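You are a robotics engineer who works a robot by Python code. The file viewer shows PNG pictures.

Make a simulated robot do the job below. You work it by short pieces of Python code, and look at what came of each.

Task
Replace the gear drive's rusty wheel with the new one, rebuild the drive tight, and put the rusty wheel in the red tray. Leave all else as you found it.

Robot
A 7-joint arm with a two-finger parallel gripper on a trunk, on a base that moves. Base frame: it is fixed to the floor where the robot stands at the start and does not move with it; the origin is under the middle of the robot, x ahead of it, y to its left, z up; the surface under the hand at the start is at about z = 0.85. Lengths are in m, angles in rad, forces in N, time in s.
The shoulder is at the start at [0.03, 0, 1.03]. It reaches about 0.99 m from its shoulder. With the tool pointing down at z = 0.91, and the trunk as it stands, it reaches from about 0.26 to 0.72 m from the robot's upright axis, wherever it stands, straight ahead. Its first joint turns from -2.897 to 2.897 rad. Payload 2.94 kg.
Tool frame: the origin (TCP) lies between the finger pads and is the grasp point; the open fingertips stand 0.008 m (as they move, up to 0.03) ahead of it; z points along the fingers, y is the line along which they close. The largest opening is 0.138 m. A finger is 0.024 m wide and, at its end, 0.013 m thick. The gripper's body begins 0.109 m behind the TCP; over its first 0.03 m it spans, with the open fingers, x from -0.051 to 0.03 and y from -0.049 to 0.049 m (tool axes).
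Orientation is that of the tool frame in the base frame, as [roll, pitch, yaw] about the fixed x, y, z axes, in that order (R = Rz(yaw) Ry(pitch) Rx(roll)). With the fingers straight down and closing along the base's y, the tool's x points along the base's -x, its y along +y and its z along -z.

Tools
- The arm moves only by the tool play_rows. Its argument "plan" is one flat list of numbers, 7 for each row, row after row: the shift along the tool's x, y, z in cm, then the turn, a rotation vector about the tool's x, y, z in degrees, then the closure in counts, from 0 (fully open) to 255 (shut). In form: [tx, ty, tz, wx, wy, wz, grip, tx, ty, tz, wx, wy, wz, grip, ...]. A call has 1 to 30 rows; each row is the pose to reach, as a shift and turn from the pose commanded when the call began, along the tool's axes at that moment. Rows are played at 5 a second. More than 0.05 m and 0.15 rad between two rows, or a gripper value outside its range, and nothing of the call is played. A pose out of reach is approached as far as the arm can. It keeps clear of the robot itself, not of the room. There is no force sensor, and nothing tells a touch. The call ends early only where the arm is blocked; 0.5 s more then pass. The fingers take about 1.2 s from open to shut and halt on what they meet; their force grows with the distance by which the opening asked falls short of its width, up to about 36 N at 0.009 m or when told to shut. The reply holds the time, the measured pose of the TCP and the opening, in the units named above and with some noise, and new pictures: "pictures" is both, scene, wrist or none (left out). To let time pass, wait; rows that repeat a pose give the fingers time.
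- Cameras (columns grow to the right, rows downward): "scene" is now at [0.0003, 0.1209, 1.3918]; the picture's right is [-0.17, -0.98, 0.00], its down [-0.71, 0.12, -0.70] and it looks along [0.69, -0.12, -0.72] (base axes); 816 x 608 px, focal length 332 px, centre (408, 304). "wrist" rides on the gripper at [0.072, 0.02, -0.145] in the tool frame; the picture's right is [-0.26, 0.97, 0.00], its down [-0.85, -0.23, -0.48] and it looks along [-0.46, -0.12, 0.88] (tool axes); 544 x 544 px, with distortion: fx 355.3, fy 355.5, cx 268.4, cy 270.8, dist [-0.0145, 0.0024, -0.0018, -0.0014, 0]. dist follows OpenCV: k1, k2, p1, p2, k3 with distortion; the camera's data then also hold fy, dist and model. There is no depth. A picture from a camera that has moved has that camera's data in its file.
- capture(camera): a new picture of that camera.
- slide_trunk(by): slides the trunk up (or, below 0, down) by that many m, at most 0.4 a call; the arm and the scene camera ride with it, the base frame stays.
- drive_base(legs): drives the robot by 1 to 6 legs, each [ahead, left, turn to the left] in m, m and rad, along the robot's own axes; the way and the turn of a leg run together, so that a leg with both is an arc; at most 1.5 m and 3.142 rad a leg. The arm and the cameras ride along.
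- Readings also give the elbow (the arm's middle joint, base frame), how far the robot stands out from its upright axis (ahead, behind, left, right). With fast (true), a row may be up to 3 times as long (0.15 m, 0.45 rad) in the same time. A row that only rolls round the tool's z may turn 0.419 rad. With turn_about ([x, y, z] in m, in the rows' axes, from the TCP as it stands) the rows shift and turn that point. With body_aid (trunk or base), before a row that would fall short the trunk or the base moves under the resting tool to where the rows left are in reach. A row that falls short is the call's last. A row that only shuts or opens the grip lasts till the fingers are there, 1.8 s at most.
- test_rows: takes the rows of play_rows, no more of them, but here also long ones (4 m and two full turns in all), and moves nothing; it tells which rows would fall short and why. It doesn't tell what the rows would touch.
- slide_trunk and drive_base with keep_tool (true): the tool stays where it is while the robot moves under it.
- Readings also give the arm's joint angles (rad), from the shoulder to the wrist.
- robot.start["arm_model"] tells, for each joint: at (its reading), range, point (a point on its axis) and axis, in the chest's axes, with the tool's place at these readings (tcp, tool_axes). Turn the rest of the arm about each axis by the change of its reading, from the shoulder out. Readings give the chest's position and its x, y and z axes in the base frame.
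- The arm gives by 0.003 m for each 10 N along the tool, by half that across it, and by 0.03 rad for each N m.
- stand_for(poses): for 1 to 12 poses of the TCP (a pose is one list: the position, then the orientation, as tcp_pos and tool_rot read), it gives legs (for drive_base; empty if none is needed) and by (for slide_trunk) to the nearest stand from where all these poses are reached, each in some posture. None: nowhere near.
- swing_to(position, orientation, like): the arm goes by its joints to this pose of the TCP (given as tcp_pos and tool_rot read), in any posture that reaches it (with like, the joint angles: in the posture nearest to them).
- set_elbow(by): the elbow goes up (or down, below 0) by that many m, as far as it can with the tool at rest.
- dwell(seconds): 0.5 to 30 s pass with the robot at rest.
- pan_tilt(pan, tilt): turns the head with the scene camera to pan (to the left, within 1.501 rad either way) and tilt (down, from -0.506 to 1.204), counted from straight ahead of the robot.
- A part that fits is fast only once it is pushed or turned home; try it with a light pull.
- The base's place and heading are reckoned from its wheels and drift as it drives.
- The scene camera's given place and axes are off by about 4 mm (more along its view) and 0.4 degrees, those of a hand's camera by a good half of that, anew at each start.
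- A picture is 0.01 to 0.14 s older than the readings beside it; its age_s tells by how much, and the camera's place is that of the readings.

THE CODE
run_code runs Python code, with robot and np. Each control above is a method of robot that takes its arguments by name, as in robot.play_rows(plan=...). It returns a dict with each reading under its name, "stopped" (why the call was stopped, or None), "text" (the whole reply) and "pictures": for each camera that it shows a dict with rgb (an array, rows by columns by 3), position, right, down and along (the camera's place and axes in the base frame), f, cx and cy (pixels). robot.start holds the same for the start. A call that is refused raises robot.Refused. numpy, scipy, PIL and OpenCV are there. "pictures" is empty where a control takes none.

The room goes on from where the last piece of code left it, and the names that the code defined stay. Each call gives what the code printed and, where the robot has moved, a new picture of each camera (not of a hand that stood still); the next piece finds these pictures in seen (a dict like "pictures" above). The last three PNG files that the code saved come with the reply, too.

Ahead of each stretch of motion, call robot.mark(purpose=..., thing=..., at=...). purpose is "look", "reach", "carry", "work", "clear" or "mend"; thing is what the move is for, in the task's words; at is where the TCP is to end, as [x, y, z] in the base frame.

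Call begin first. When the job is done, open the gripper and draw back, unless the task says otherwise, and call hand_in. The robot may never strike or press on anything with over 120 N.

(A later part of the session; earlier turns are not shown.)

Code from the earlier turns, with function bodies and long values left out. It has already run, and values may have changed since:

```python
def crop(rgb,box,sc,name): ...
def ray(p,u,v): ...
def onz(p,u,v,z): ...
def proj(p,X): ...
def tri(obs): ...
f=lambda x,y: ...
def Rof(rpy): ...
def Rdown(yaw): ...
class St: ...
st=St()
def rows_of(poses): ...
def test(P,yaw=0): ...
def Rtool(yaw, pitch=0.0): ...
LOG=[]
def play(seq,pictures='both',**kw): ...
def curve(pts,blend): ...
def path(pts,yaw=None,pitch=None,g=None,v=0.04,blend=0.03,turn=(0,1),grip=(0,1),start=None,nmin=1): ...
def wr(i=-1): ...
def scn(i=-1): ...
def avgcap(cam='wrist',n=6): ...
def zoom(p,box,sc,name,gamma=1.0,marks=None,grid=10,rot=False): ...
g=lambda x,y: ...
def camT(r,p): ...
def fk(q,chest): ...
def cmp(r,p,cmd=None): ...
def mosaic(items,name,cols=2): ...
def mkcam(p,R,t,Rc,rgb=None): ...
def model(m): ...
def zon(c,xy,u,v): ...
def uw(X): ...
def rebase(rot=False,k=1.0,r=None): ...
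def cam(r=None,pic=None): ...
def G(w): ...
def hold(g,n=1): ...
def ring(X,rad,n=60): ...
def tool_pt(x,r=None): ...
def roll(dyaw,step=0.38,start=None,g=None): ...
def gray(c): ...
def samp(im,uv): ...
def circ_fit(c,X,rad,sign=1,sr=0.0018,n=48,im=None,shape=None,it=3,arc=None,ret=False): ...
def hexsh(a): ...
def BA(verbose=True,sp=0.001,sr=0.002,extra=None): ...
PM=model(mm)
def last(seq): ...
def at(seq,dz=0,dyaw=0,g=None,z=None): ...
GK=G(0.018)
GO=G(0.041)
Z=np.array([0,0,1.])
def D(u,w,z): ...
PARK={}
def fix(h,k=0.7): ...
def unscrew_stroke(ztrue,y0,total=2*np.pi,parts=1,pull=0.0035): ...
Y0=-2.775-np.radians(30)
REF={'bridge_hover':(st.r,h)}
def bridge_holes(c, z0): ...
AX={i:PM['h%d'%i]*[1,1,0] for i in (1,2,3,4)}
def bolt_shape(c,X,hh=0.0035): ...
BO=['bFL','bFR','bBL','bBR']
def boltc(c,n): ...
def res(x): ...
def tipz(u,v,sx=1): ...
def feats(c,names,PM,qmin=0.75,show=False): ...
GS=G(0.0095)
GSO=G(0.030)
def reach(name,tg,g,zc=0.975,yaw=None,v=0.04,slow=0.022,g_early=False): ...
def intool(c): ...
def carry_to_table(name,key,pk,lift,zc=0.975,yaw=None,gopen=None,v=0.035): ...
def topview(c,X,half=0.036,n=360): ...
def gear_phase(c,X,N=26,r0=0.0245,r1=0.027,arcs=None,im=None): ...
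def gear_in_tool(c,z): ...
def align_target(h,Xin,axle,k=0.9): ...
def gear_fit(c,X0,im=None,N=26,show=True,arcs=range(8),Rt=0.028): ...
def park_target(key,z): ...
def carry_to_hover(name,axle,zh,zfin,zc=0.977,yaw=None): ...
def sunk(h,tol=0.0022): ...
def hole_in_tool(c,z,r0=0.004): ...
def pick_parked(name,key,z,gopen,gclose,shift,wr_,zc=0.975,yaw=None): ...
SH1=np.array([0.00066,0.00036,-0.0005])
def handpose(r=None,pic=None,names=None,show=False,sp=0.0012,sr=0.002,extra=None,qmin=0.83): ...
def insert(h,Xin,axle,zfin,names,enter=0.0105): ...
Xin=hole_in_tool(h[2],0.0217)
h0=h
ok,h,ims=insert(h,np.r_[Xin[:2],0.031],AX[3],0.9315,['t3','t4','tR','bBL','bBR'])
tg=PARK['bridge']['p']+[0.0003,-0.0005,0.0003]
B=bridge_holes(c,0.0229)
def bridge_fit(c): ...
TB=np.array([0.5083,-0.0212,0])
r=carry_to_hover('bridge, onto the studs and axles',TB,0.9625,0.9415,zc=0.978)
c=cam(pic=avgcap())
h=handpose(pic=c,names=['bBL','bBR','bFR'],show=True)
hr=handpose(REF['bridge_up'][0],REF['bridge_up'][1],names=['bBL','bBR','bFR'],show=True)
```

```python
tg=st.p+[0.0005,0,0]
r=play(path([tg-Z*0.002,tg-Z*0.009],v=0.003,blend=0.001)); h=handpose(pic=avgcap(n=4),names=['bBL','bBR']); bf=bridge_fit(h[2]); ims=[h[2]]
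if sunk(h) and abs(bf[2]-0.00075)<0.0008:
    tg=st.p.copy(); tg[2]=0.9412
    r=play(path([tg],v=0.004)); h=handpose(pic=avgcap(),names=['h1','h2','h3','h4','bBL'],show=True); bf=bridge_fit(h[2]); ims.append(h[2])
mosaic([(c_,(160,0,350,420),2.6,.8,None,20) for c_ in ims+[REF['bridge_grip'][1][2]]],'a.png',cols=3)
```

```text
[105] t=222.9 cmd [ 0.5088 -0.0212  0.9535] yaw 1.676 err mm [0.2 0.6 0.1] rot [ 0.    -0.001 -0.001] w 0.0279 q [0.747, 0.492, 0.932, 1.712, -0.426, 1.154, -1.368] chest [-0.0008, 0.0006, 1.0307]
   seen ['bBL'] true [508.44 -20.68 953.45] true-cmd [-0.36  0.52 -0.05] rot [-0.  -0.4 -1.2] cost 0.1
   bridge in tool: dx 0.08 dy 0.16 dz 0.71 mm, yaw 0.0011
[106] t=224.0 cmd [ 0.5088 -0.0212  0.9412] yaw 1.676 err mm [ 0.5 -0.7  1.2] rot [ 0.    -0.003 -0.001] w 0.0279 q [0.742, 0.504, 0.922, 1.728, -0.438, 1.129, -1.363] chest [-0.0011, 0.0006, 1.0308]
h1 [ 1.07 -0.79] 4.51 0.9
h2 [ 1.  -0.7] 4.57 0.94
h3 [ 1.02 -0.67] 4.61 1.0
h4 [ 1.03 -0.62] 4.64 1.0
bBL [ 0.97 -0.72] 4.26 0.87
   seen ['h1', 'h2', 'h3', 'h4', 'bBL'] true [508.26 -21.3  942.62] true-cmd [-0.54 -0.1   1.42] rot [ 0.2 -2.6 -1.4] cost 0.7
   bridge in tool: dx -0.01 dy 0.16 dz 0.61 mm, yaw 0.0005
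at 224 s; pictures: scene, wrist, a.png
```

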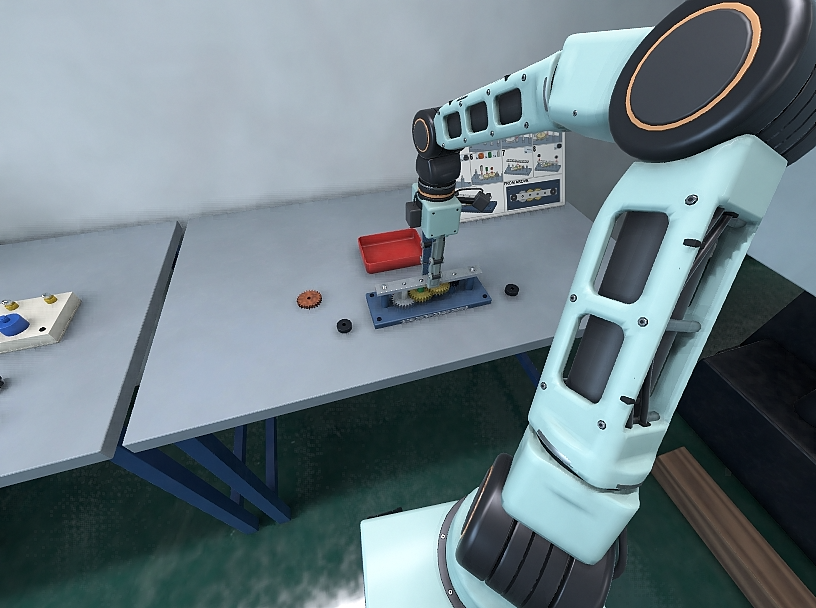

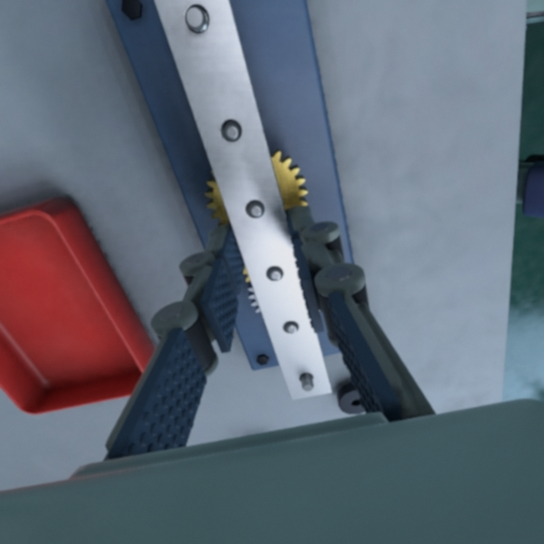

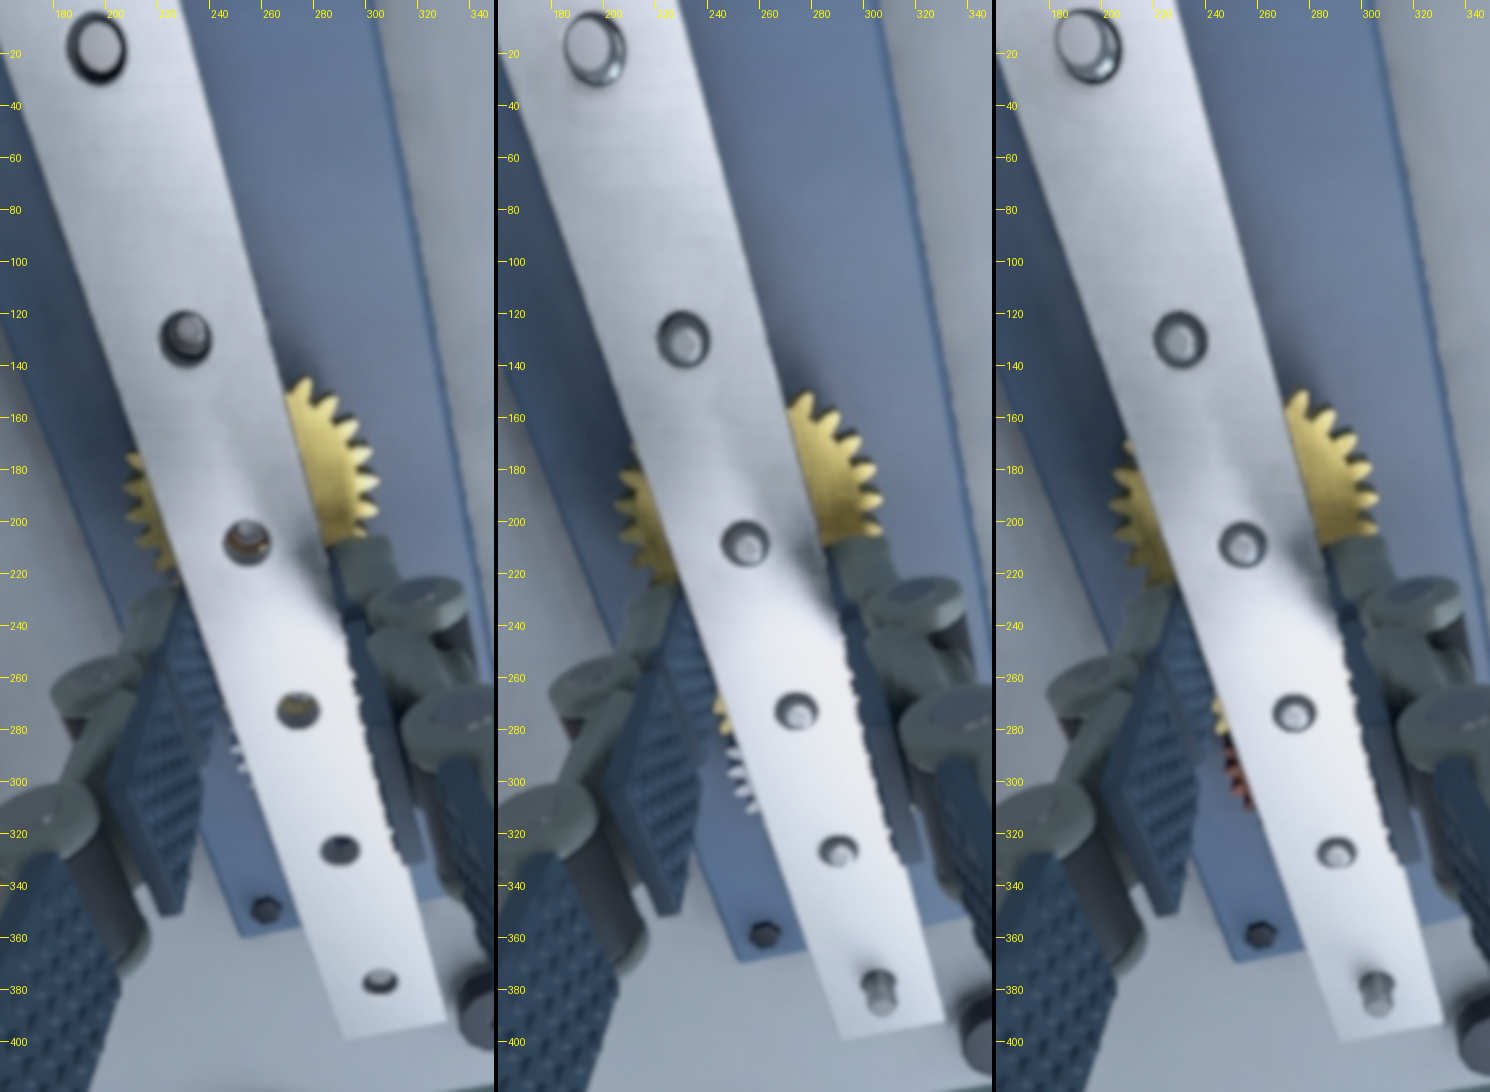

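```python
robot.mark(purpose='clear',thing='bridge',at=list(map(float,st.p+Z*0.03)))
r=play(at([],g=G(0.042))); h=handpose(pic=avgcap(),names=['h1','h2','h3','h4','bBL']); REF['bridge_seated']=(r,h)
def dodeca(ph):
    return lambda a: 1/np.cos(((a-ph+np.pi/12)%(np.pi/6))-np.pi/12)   # ph: direction of a flat's normal
def knob_in_tool(c,z=0.0175,arc=(np.radians(95),np.radians(265))):
    ct=intool(c); X,rad,q=circ_fit(ct,[0,0,z],0.0154,1,sr=0.003,it=4,shape=dodeca(np.pi/2),arc=arc)
    Xh,rh,qh=circ_fit(ct,X,0.0042,0,sr=0.0012,it=2)
    print('   knob in tool',np.round(X*1e3,2),round(rad*1e3,2),round(q,2),'hole',np.round(Xh[:2]*1e3,2),round(rh*1e3,2),round(qh,2)); return X
r=reach('right knob',PARK['kR']['p']+[0.0003,-0.0006,0.0003],G(0.046),yaw=PARK['kR']['yaw']+np.pi/2,zc=0.98)
c=cam(pic=avgcap()); X=knob_in_tool(c); Xr=knob_in_tool(PARK['kR']['pic'])
mosaic([(c,(200,180,340,310),5,.6),(PARK['kR']['pic'],(200,180,340,310),5,.6)],'a.png')
```

```text
[107] t=224.8 cmd [ 0.5088 -0.0212  0.9412] yaw 1.676 err mm [ 0.3 -0.9 -0.5] rot [ 0.    -0.003 -0.001] w 0.0425 q [0.742, 0.506, 0.922, 1.73, -0.44, 1.126, -1.363] chest [-0.0009, 0.0006, 1.0306]
   seen ['h1', 'h2', 'h3', 'h4', 'bBL'] true [508.31 -21.32 941.57] true-cmd [-0.49 -0.12  0.37] rot [-0.  -2.5 -1.5] cost 0.9
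[108] t=227.9 cmd [ 0.499  -0.2176  0.883 ] yaw 2.461 err mm [-1.5  0.1 -0.4] rot [-0.001  0.002  0.002] w 0.0463 q [1.098, 0.737, 0.97, 1.651, -0.665, 1.121, -2.403] chest [-0.001, 0.0006, 1.0305]
   knob in tool [-0.08 -0.4  17.5 ] 15.5 1.0 hole [-0.22 -0.6 ] 4.26 0.83
   knob in tool [-0.54 -0.12 17.5 ] 15.25 1.0 hole [-0.55  0.05] 4.17 0.71
at 228 s; pictures: scene, wrist, a.png
```

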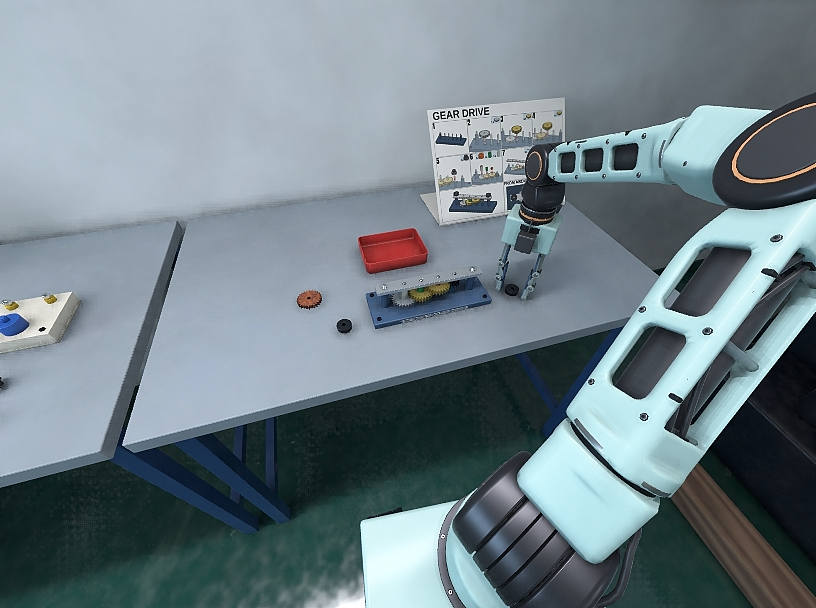

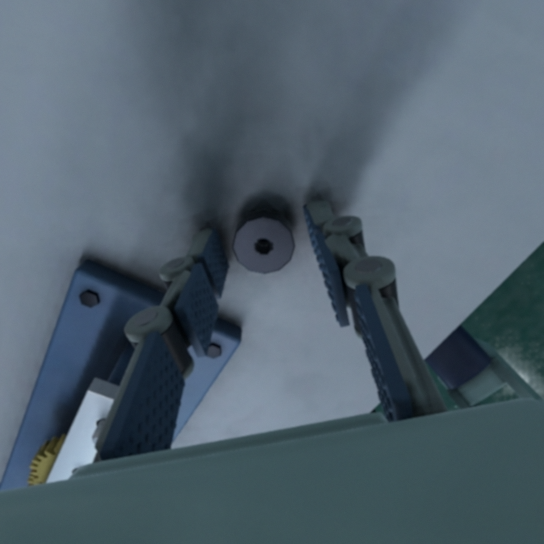

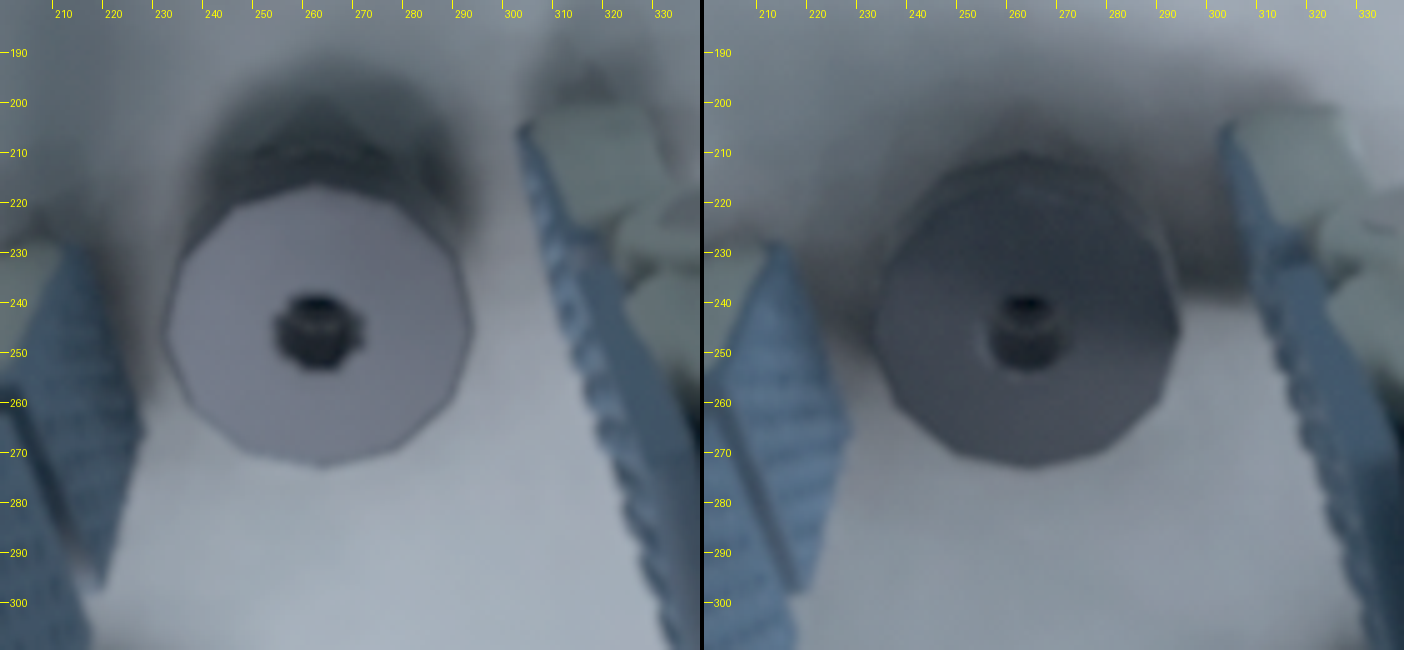

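```python
r=play(at([],g=GK),pictures='none'); assert 0.029<r['gripper_width']<0.033
YE=Y0+2*np.pi
r=carry_to_hover('right knob, onto its stud',PM['kR'],0.963,0.951,zc=0.98,yaw=YE)
h=handpose(pic=avgcap(),names=['h1','h2','h3','h4','bBR','bBL'],show=True,qmin=0.75); X=knob_in_tool(h[2])
hr=handpose(LOG[27]['r'],None,names=['h1','h2','h3','h4','bBR','bBL'],qmin=0.75); Xr=knob_in_tool(hr[2]); print((hr[0]+hr[1].apply(Xr)-PM['kR'])*1e3,(h[0]+h[1].apply(X)-PM['kR'])*1e3)
zoom(h[2],(0,100,360,420),3,'a.png',.7,grid=20)
```

```text
[109] t=228.6 cmd [ 0.499  -0.2176  0.883 ] yaw 2.461 err mm [-1.5  0.1 -0.6] rot [-0.001  0.002  0.002] w 0.0308 q [1.098, 0.737, 0.97, 1.651, -0.665, 1.119, -2.403] chest [-0.0009, 0.0006, 1.0305]
[110] t=230.6 cmd [ 0.5185 -0.1193  0.963 ] yaw 2.985 err mm [-0.  -0.8 -0.3] rot [0.006 0.    0.   ] w 0.0308 q [1.026, 0.677, 1.171, 1.602, -0.635, 1.3, -2.74] chest [-0.0001, 0.0007, 1.0296]
h1 [ 0.83 -1.66] 4.54 0.79
h2 [ 0.82 -1.69] 4.56 0.79
h3 [ 0.77 -1.69] 4.54 0.83
h4 [ 0.62 -1.06] 5.0 0.38
bBR [ 0.51 -1.  ] 4.61 1.06
   seen ['h1', 'h2', 'h3', 'bBR'] true [ 518.07 -118.88  963.59] true-cmd [-0.44  0.43  0.59] rot [4.  0.  0.8] cost 2.5
   knob in tool [-0.35 -0.04 17.5 ] 15.33 0.96 hole [-0.11 -0.01] 4.42 0.88
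   seen ['h1', 'h2', 'h3', 'bBR'] true [ 518.63 -119.4   954.66] true-cmd [ 0.12 -0.09 -8.34] rot [ 2.  -2.4  4.2] cost 0.8
   knob in tool [-0.89 -0.16 17.5 ] 15.31 0.9 hole [-0.81 -0.2 ] 4.34 0.85
[-0.6933  0.2425  3.6413] [-0.7771  0.5892 12.5699]
at 231 s; pictures: scene, wrist, a.png
```

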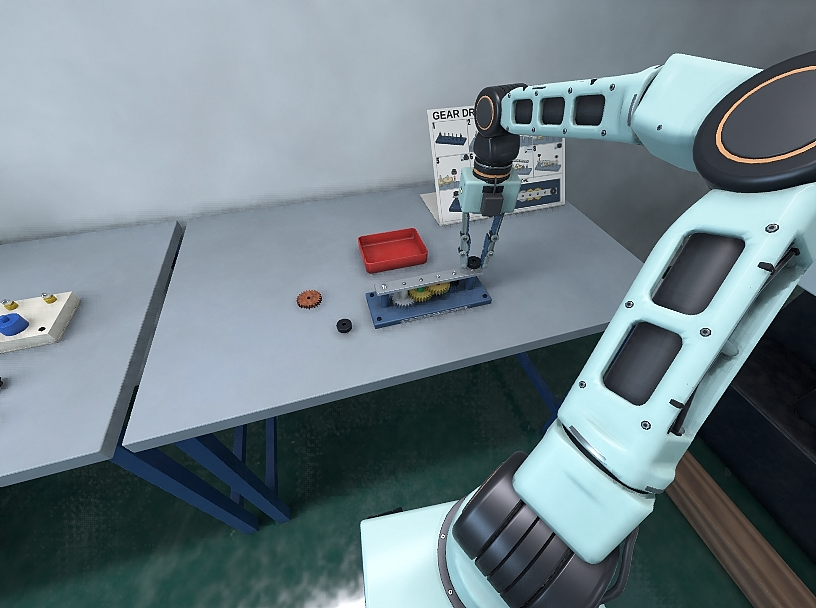

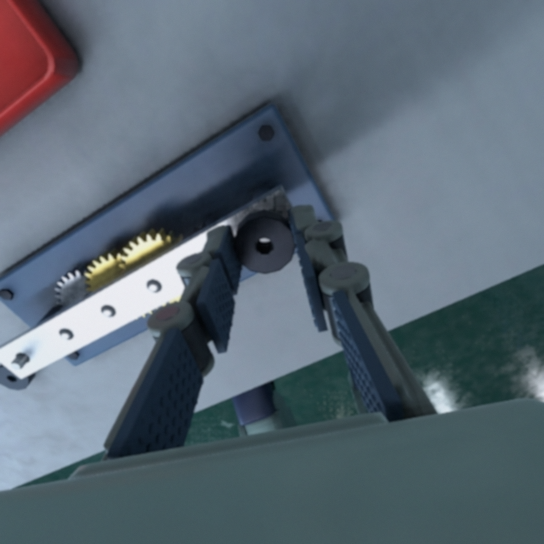

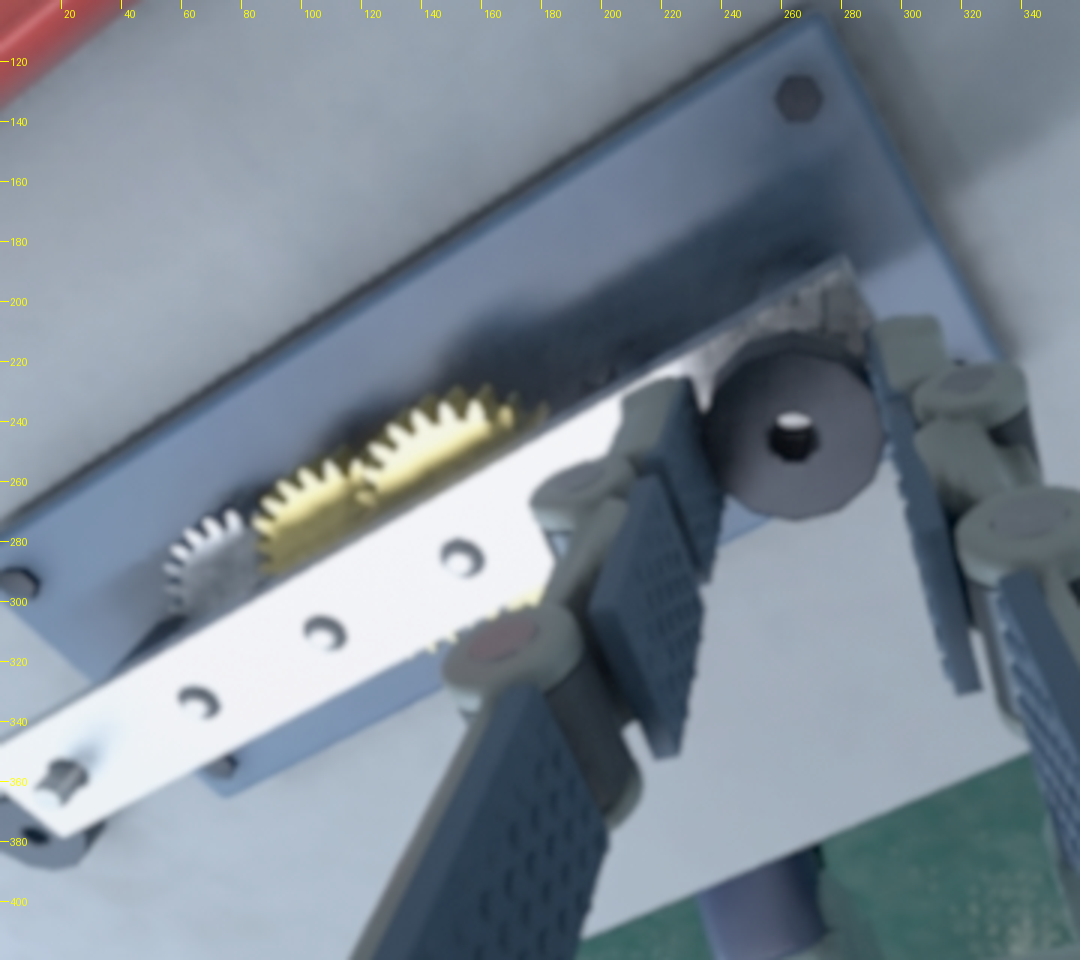

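```python
NR=['h1','h2','h3','h4','bBR','bFR']
tg=st.p+[0.0002,-0.0003,0]; tg[2]=0.9545
r=play(path([tg],v=0.003)); h=handpose(pic=avgcap(),names=NR,qmin=0.75); X=knob_in_tool(h[2]); ims=[h[2]]
if h[0][2]<0.9595:
    robot.mark(purpose='work',thing='right knob (screw on)',at=[float(st.p[0]),float(st.p[1]),0.951])
    seq=at([],z=0.9535,dyaw=-0.1); seq+=roll(-np.pi+0.1,start=seq[-1],step=.35)
    r=play(seq); h=handpose(pic=avgcap(),names=NR,qmin=0.75); X=knob_in_tool(h[2]); ims.append(h[2])
mosaic([(c_,(200,180,340,310),5,.6) for c_ in ims],'a.png')
```

```text
[111] t=231.5 cmd [ 0.5187 -0.1196  0.9545] yaw 2.985 err mm [ 0.1 -0.6  2.4] rot [0.002 0.001 0.   ] w 0.0308 q [1.019, 0.682, 1.162, 1.609, -0.644, 1.286, -2.735] chest [-0.0004, 0.0007, 1.0297]
   seen ['h1', 'h2', 'h3', 'bBR'] true [ 518.85 -119.3   957.88] true-cmd [0.14 0.3  3.38] rot [1.5 0.8 0.5] cost 0.9
   knob in tool [-0.46  0.01 17.5 ] 15.21 0.9 hole [-0.22 -0.21] 4.34 0.81
[112] t=233.9 cmd [ 0.5187 -0.1196  0.9535] yaw -0.157 err mm [-0.4 -0.3  2.6] rot [-0.003 -0.005  0.003] w 0.0308 q [0.616, 0.442, 0.503, 1.614, -0.23, 1.141, 0.094] chest [-0.0003, 0.0007, 1.0297]
   seen ['h2', 'h3', 'h4', 'bFR'] true [ 517.8  -118.56  956.74] true-cmd [-0.91  1.05  3.24] rot [-5.9 -5.1  4.7] cost 5.1
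   knob in tool [-0.13 -0.01 17.5 ] 15.29 0.88 hole [-0.06 -0.11] 4.22 0.62
at 234 s; pictures: scene, wrist, a.png
```

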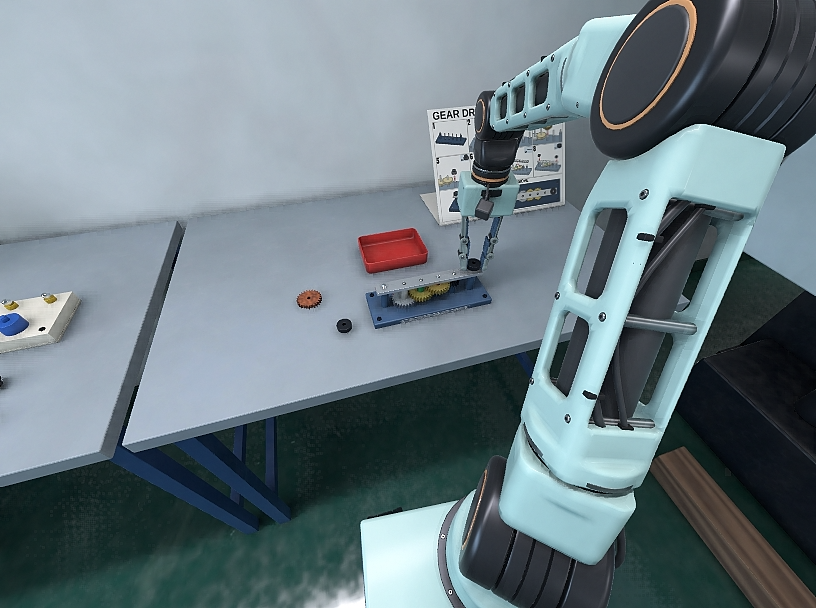

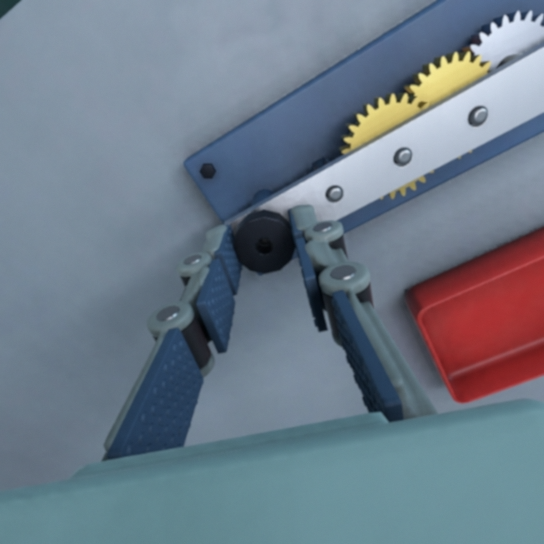

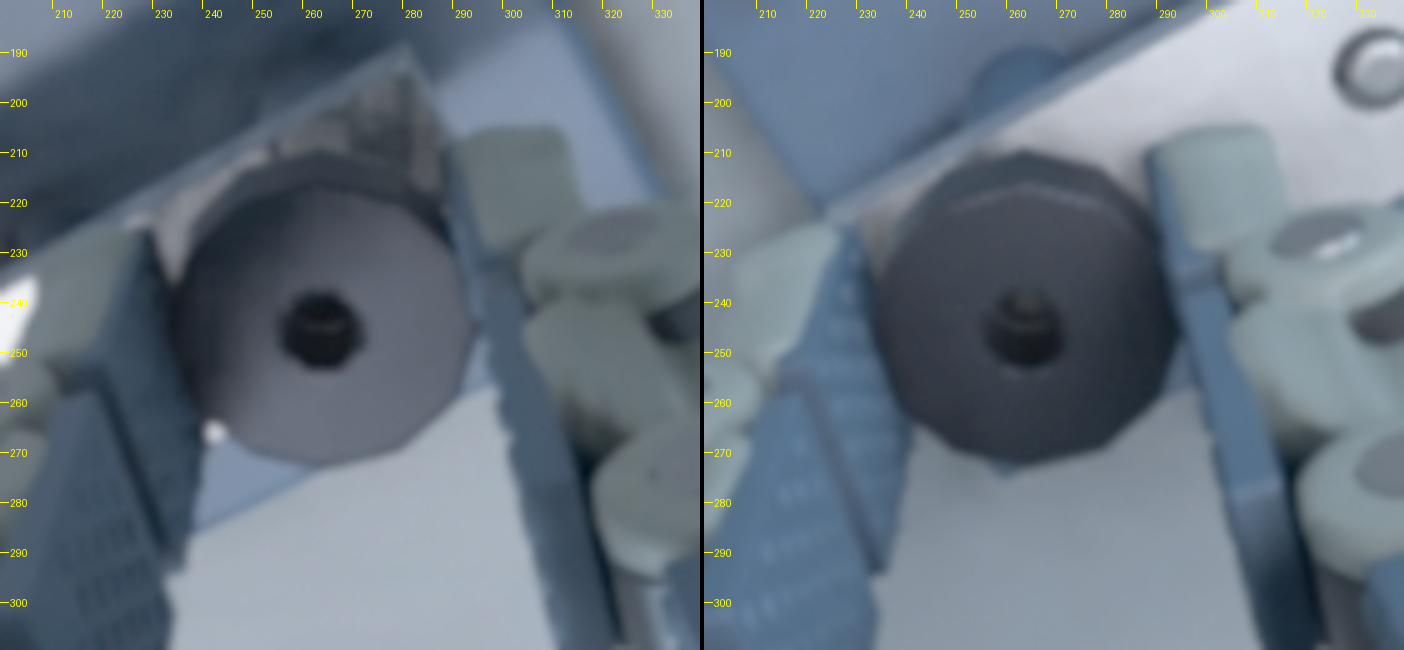

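```python
r=play(roll(-np.pi,step=.38)); h=handpose(pic=avgcap(),names=NR,qmin=0.75); X=knob_in_tool(h[2])
def knob_z(h,axis):
    """height of the knob's top: where its centre's ray meets the stud's axis"""
    X=knob_in_tool(h[2]); P=h[0]+h[1].apply(X); uv=proj(h[2],P)[0]; return zon(h[2],axis[:2],*uv)
print(knob_z(h,PM['kR']))
for i in (21,23,24,25,26,27,28,29):
    if LOG[i]['r']['pictures']:
        hh=handpose(LOG[i]['r'],None,names=NR,qmin=0.75); print(i,knob_z(hh,PM['kR']))
mosaic([(h[2],(200,180,340,310),5,.6),(cam(LOG[23]['r']),(200,180,340,310),5,.6)],'a.png')
```

```text
[113] t=236.1 cmd [ 0.5187 -0.1196  0.9535] yaw -3.299 err mm [ 0.6 -2.3  1.5] rot [0.001 0.001 0.005] w 0.0308 q [0.15, 0.407, -0.119, 1.611, 0.051, 1.127, 3.012] chest [-0.0004, 0.0009, 1.0298]
   seen ['h1', 'h2', 'h3', 'bBR'] true [ 518.71 -119.25  956.31] true-cmd [-0.    0.36  2.81] rot [-0.6  0.9  6.1] cost 4.1
   knob in tool [-0.43  0.03 17.5 ] 15.27 0.88 hole [-0.25 -0.21] 4.3 0.81
   knob in tool [-0.43  0.03 17.5 ] 15.27 0.88 hole [-0.25 -0.21] 4.3 0.81
0.9393840811727365
   seen ['h2', 'h3', 'h4', 'bBR'] true [ 518.02 -119.27  950.37] true-cmd [-0.69  0.34 -3.13] rot [  2.    1.6 526.1] cost 2.0
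   knob in tool [-0.57 -0.02 17.5 ] 15.15 1.0 hole [-0.23 -0.04] 4.47 0.77
21 0.9352029994024951
   seen ['h2', 'h3', 'h4', 'bBR'] true [ 518.18 -119.31  951.66] true-cmd [-0.53  0.3  -1.84] rot [ -4.1   5.  527.1] cost 1.7
   knob in tool [-0.6  -0.18 17.5 ] 15.11 0.83 hole [-0.27  0.01] 4.46 0.75
23 0.9363884484569185
   seen ['h1', 'h2', 'h3', 'bBR'] true [ 518.21 -119.32  953.65] true-cmd [-0.5   0.29  0.15] rot [ 2.5 -1.7 -0.7] cost 1.0
   knob in tool [-0.38 -0.13 17.5 ] 15.29 0.9 hole [-0.06 -0.15] 4.43 0.88
25 0.9376039258797313
   seen ['h1', 'h2', 'h3', 'bBR'] true [ 518.63 -119.4   954.66] true-cmd [-0.08  0.21  1.16] rot [ 2.  -2.4  4.2] cost 0.8
   knob in tool [-0.89 -0.16 17.5 ] 15.31 0.9 hole [-0.81 -0.2 ] 4.34 0.85
27 0.9387604552124289
   seen ['h1', 'h2', 'h3', 'bBR'] true [ 518.34 -119.53  957.55] true-cmd [-0.37  0.07  4.05] rot [ 1.1 -2.2  0.8] cost 2.7
   knob in tool [-0.84 -0.04 17.5 ] 15.22 0.81 hole [-0.89 -0.02] 4.17 0.85
29 0.9418898579196993
at 236 s; pictures: scene, wrist, a.png
```

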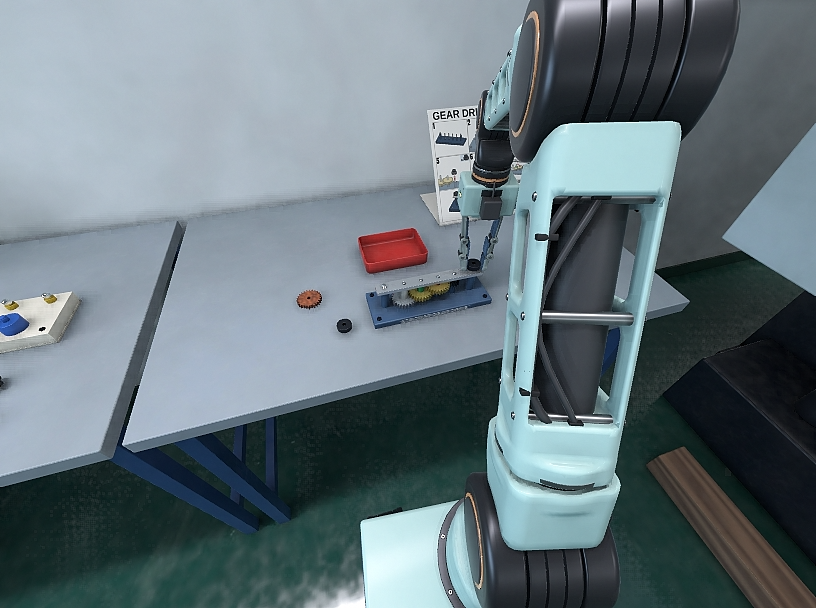

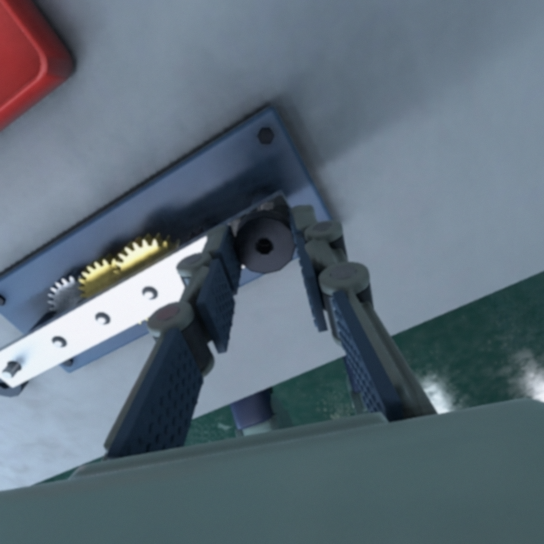

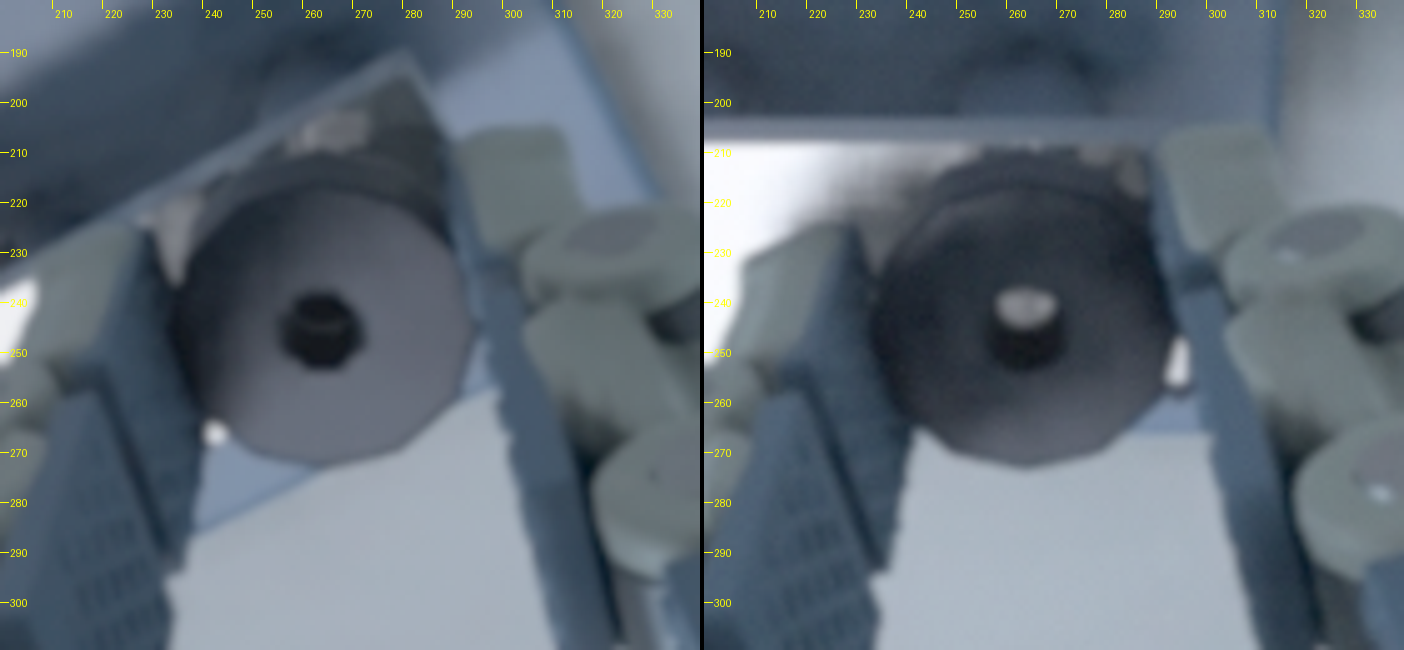

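```python
def screw_regrip(kz,ystart):
    seq=at([],z=kz+0.0158); seq+=at(seq,g=GO); seq+=roll(ystart-st.yaw,step=0.40,start=seq[-1]); seq+=at(seq); seq+=at(seq,g=GK)
    return play(seq,pictures='none')
def screw_turn(ang,z,axis,names,step=0.4):
    seq=at([],z=z,dyaw=-0.1); seq+=roll(-(ang-0.1),start=seq[-1],step=step)
    r=play(seq); h=handpose(pic=avgcap(n=4),names=names,qmin=0.75); kz=knob_z(h,axis); print('   knob top %.2f'%(kz*1e3)); return h,kz
st.p=st.p+[0,0.0002,0]; 
kz=0.9394
for k in range(2):
    screw_regrip(kz,YE); h,kz2=screw_turn(2*np.pi,kz+0.0158-0.002,PM['kR'],NR)
    ok=0.0008<kz-kz2<0.0018; kz=kz2
    if not ok: break
zoom(h[2],(200,180,340,310),5,'a.png',.6)
```

```text
[114] t=241.1 cmd [ 0.5187 -0.1194  0.9552] yaw 2.985 err mm [-0.8 -0.7  0.1] rot [-0.     0.002  0.003] w 0.0308 q [0.991, 0.648, 1.101, 1.614, -0.6, 1.26, -2.77] chest [-0.0001, 0.0009, 1.0298]
[115] t=245.0 cmd [ 0.5187 -0.1194  0.9532] yaw -3.299 err mm [0.4 0.1 0.3] rot [ 0.003  0.001 -0.001] w 0.0308 q [0.124, 0.41, -0.154, 1.618, 0.07, 1.121, 3.004] chest [0.0002, -0.0005, 1.0291]
   seen ['h1', 'h2', 'h3', 'bBR'] true [ 518.57 -119.16  954.42] true-cmd [-0.14  0.25  1.22] rot [ 0.5  0.2 -0.2] cost 2.3
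   knob in tool [-0.62 -0.05 17.5 ] 15.34 0.81 hole [-0.3  -0.16] 4.43 0.98
   knob top 938.28
[116] t=250.0 cmd [ 0.5187 -0.1194  0.9541] yaw 2.985 err mm [-0.7 -0.1  0.9] rot [-0.004 -0.     0.004] w 0.0308 q [0.993, 0.644, 1.1, 1.621, -0.602, 1.251, -2.766] chest [0.0003, -0.0006, 1.0288]
[117] t=253.8 cmd [ 0.5187 -0.1194  0.9521] yaw -3.299 err mm [ 0.2 -0.7  0.4] rot [-0.002  0.    -0.002] w 0.0308 q [0.094, 0.41, -0.19, 1.621, 0.082, 1.117, 2.997] chest [0.0002, -0.0005, 1.0291]
   seen ['h1', 'h2', 'h3', 'bBR'] true [ 518.25 -119.07  953.75] true-cmd [-0.46  0.33  1.67] rot [-3.4  0.1 -1.3] cost 2.7
   knob in tool [-0.33  0.1  17.5 ] 15.08 0.83 hole [ 0.37 -0.06] 4.44 0.9
   knob top 937.59
at 254 s; pictures: scene, wrist, a.png
```

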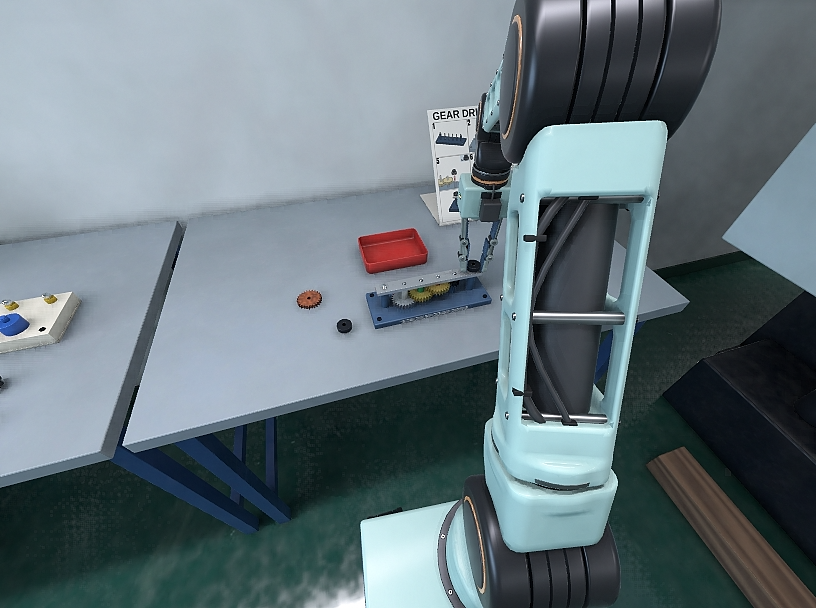

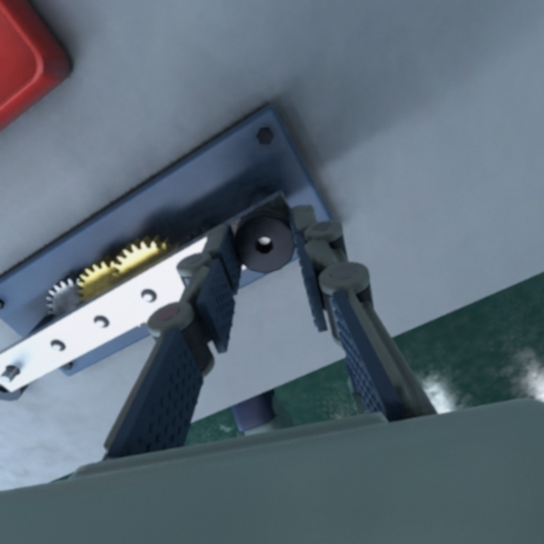

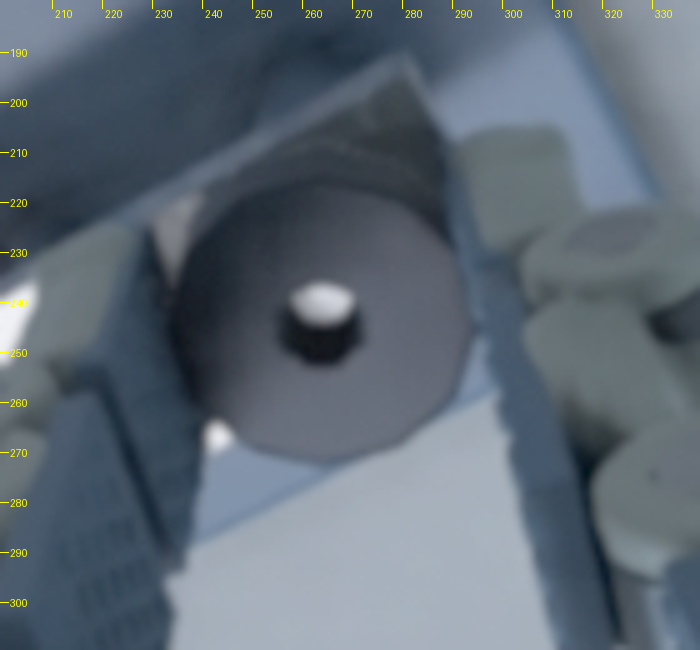

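```python
def stud_gap(rgb):
    im=rgb.astype(float).mean(2); v=np.arange(232,280,0.1)
    pr=np.mean([samp(im,np.stack([0*v+u,v],1)) for u in (262.5,263.5,264.5)],0); g=np.gradient(pr)
    m=(v>239)&(v<249.5); a=v[m][g[m].argmin()]; m=(v>249.5)&(v<257); b=v[m][g[m].argmax()]; m=(v>267)&(v<277); c_=v[m][g[m].argmax()]
    return np.round([a,b,c_,b-a,c_-a],2)
for i in (21,23,25,27,113,115,117): print(i,stud_gap(LOG[i]['r']['pictures']['wrist']['rgb']))
print('left'); 
for i in (2,3,7,9,11,14): print(i,stud_gap(LOG[i]['r']['pictures']['wrist']['rgb']))
mosaic([(cam(LOG[i]['r']),(244,228,284,280),8,.6) for i in (21,23,25,27,115,117)],'a.png',cols=6)
```

```text
21 [245.6 253.8 273.3   8.2  27.7]
23 [244.7 253.8 273.4   9.1  28.7]
25 [243.1 253.7 273.8  10.6  30.7]
27 [243.1 254.7 274.7  11.6  31.6]
113 [239.1 253.7 273.8  14.6  34.7]
115 [243.8 254.  273.9  10.2  30.1]
117 [243.8 252.9 272.8   9.1  29. ]
left
2 [245.3 253.7 273.1   8.4  27.8]
3 [246.4 254.8 273.9   8.4  27.5]
7 [245.5 254.7 274.3   9.2  28.8]
9 [244.  253.5 272.7   9.5  28.7]
11 [243.5 254.  273.3  10.5  29.8]
14 [241.5 253.  272.3  11.5  30.8]
at 254 s; pictures: a.png
```

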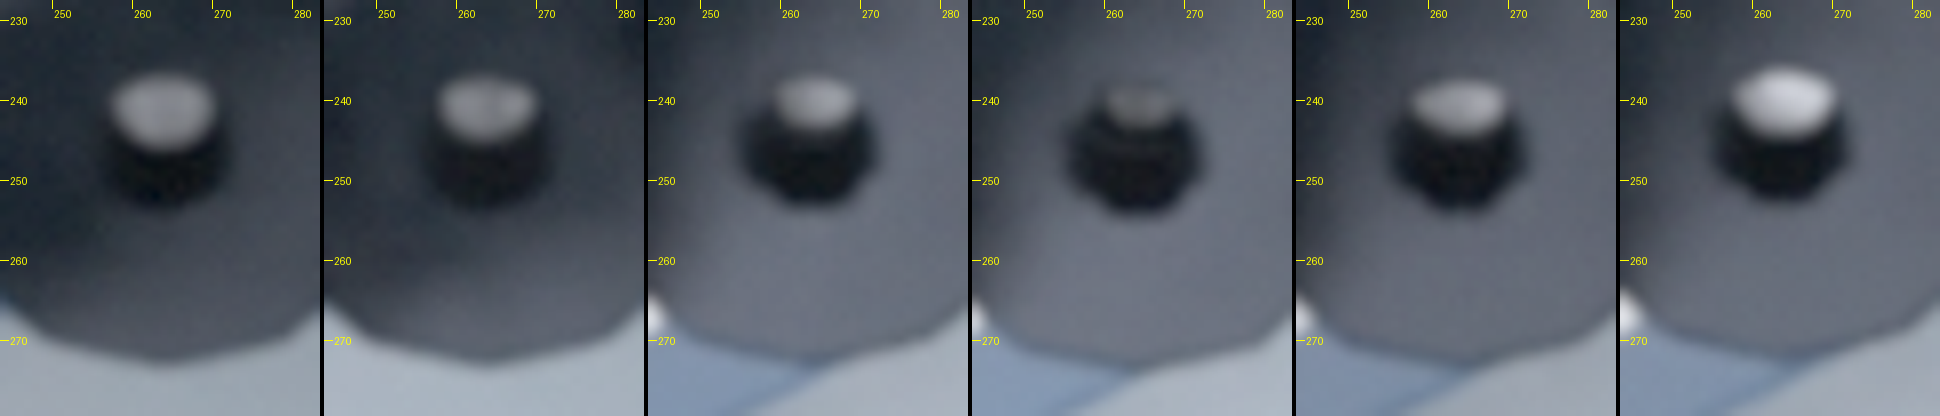

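```python
def lag(r=None):
    r=r or st.r; return (Rof(r['tool_rot'])*st.R.inv()).as_rotvec()[2]
def knob_phase(c):
    ct=intool(c); im=gray(ct); best=[]
    X=circ_fit(ct,[0,0,0.0175],0.0156,1,sr=0.002,it=2,arc=(np.radians(110),np.radians(250)))[0]
    a=np.radians(np.linspace(120,240,121)); ts=np.linspace(0.0135,0.018,46); Dd=np.stack([np.cos(a),np.sin(a),0*a],1)
    I=samp(im,proj(ct,(X+Dd[:,None,:]*ts[None,:,None]).reshape(-1,3))).reshape(len(a),-1); g=np.clip(np.gradient(I,axis=1),0,None)**3
    rr=(g*ts).sum(1)/g.sum(1); Bm=np.stack([np.ones_like(a),np.cos(a),np.sin(a),np.cos(12*a),np.sin(12*a)],1); co=np.linalg.lstsq(Bm,rr,rcond=None)[0]
    return round((np.degrees(np.arctan2(co[4],co[3]))/12)%30-15,1),round(np.hypot(co[3],co[4])*1e3,2)
print([knob_phase(cam(LOG[i]['r'])) for i in (23,25,115,117)])
def tighten(first,steps,stepang,z,yend):
    seq=at([],z=z,dyaw=-0.1); seq+=roll(-(first-0.1),start=seq[-1],step=0.35); ims=[]
    for k in range(steps+1):
        r=play(seq); c=cam(pic=avgcap(n=3)); ph=knob_phase(c); ims.append(c)
        print('   lag %.3f'%lag(),'phase',ph,'gap',stud_gap(c['rgb']))
        if r['stopped'] or lag()>0.015 or abs(ph[0])>3.5: return True,ims
        if st.yaw-stepang<yend-1e-3: break
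        seq=roll(-stepang,step=0.24)
    return False,ims
screw_regrip(0.9366,YE)
tight,ims=tighten(np.radians(200),4,np.radians(40),0.9366+0.0158-0.0015,Y0); print(tight)
mosaic([(c_,(214,190,320,290),4,.6) for c_ in ims],'a.png',cols=3)
```

```text
[(np.float64(-1.7), np.float64(0.2)), (np.float64(-0.3), np.float64(0.35)), (np.float64(-0.6), np.float64(0.36)), (np.float64(-0.2), np.float64(0.36))]
[118] t=258.8 cmd [ 0.5187 -0.1194  0.9524] yaw 2.985 err mm [-0.3  0.7  0. ] rot [-0.002 -0.001  0.002] w 0.0308 q [0.983, 0.641, 1.084, 1.62, -0.593, 1.248, -2.77] chest [0.0003, -0.0006, 1.0287]
[119] t=261.5 cmd [ 0.5187 -0.1194  0.9509] yaw -0.506 err mm [ 1.  -0.7  1.8] rot [-0.001 -0.001 -0.005] w 0.0308 q [0.506, 0.424, 0.349, 1.621, -0.157, 1.122, 0.393] chest [-0.0003, 0.0002, 1.0295]
   lag -0.005 phase (np.float64(1.3), np.float64(0.21)) gap [246.2 253.5 273.6   7.3  27.4]
[120] t=262.4 cmd [ 0.5187 -0.1194  0.9509] yaw -1.204 err mm [ 0.9 -0.8  1.7] rot [-0.001 -0.001 -0.003] w 0.0308 q [0.394, 0.412, 0.202, 1.62, -0.093, 1.117, 1.038] chest [-0.0003, 0.0001, 1.0295]
   lag -0.003 phase (np.float64(0.4), np.float64(0.2)) gap [246.5 253.5 273.6   7.   27.1]
[121] t=263.3 cmd [ 0.5187 -0.1194  0.9509] yaw -1.902 err mm [ 0.8 -0.7  1.5] rot [-0.     0.002 -0.001] w 0.0308 q [0.284, 0.408, 0.059, 1.62, -0.028, 1.115, 1.686] chest [-0.0003, 0.0002, 1.0295]
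   lag -0.001 phase (np.float64(-0.3), np.float64(0.21)) gap [246.1 254.4 273.6   8.3  27.5]
[122] t=264.2 cmd [ 0.5187 -0.1194  0.9509] yaw -2.600 err mm [ 0.8 -0.7  1.4] rot [-0.001  0.003 -0.002] w 0.0308 q [0.208, 0.408, -0.04, 1.618, 0.017, 1.117, 2.349] chest [-0.0003, 0.0001, 1.0295]
   lag -0.002 phase (np.float64(1.9), np.float64(0.27)) gap [246.1 254.4 273.6   8.3  27.5]
[123] t=265.1 cmd [ 0.5187 -0.1194  0.9509] yaw -3.299 err mm [ 0.8 -0.6  1.3] rot [ 0.002  0.002 -0.001] w 0.0308 q [0.101, 0.414, -0.183, 1.62, 0.082, 1.119, 2.993] chest [-0.0002, 0.0002, 1.0295]
   lag -0.001 phase (np.float64(0.0), np.float64(0.34)) gap [246.2 254.3 274.1   8.1  27.9]
False
at 265 s; pictures: scene, wrist, a.png
```

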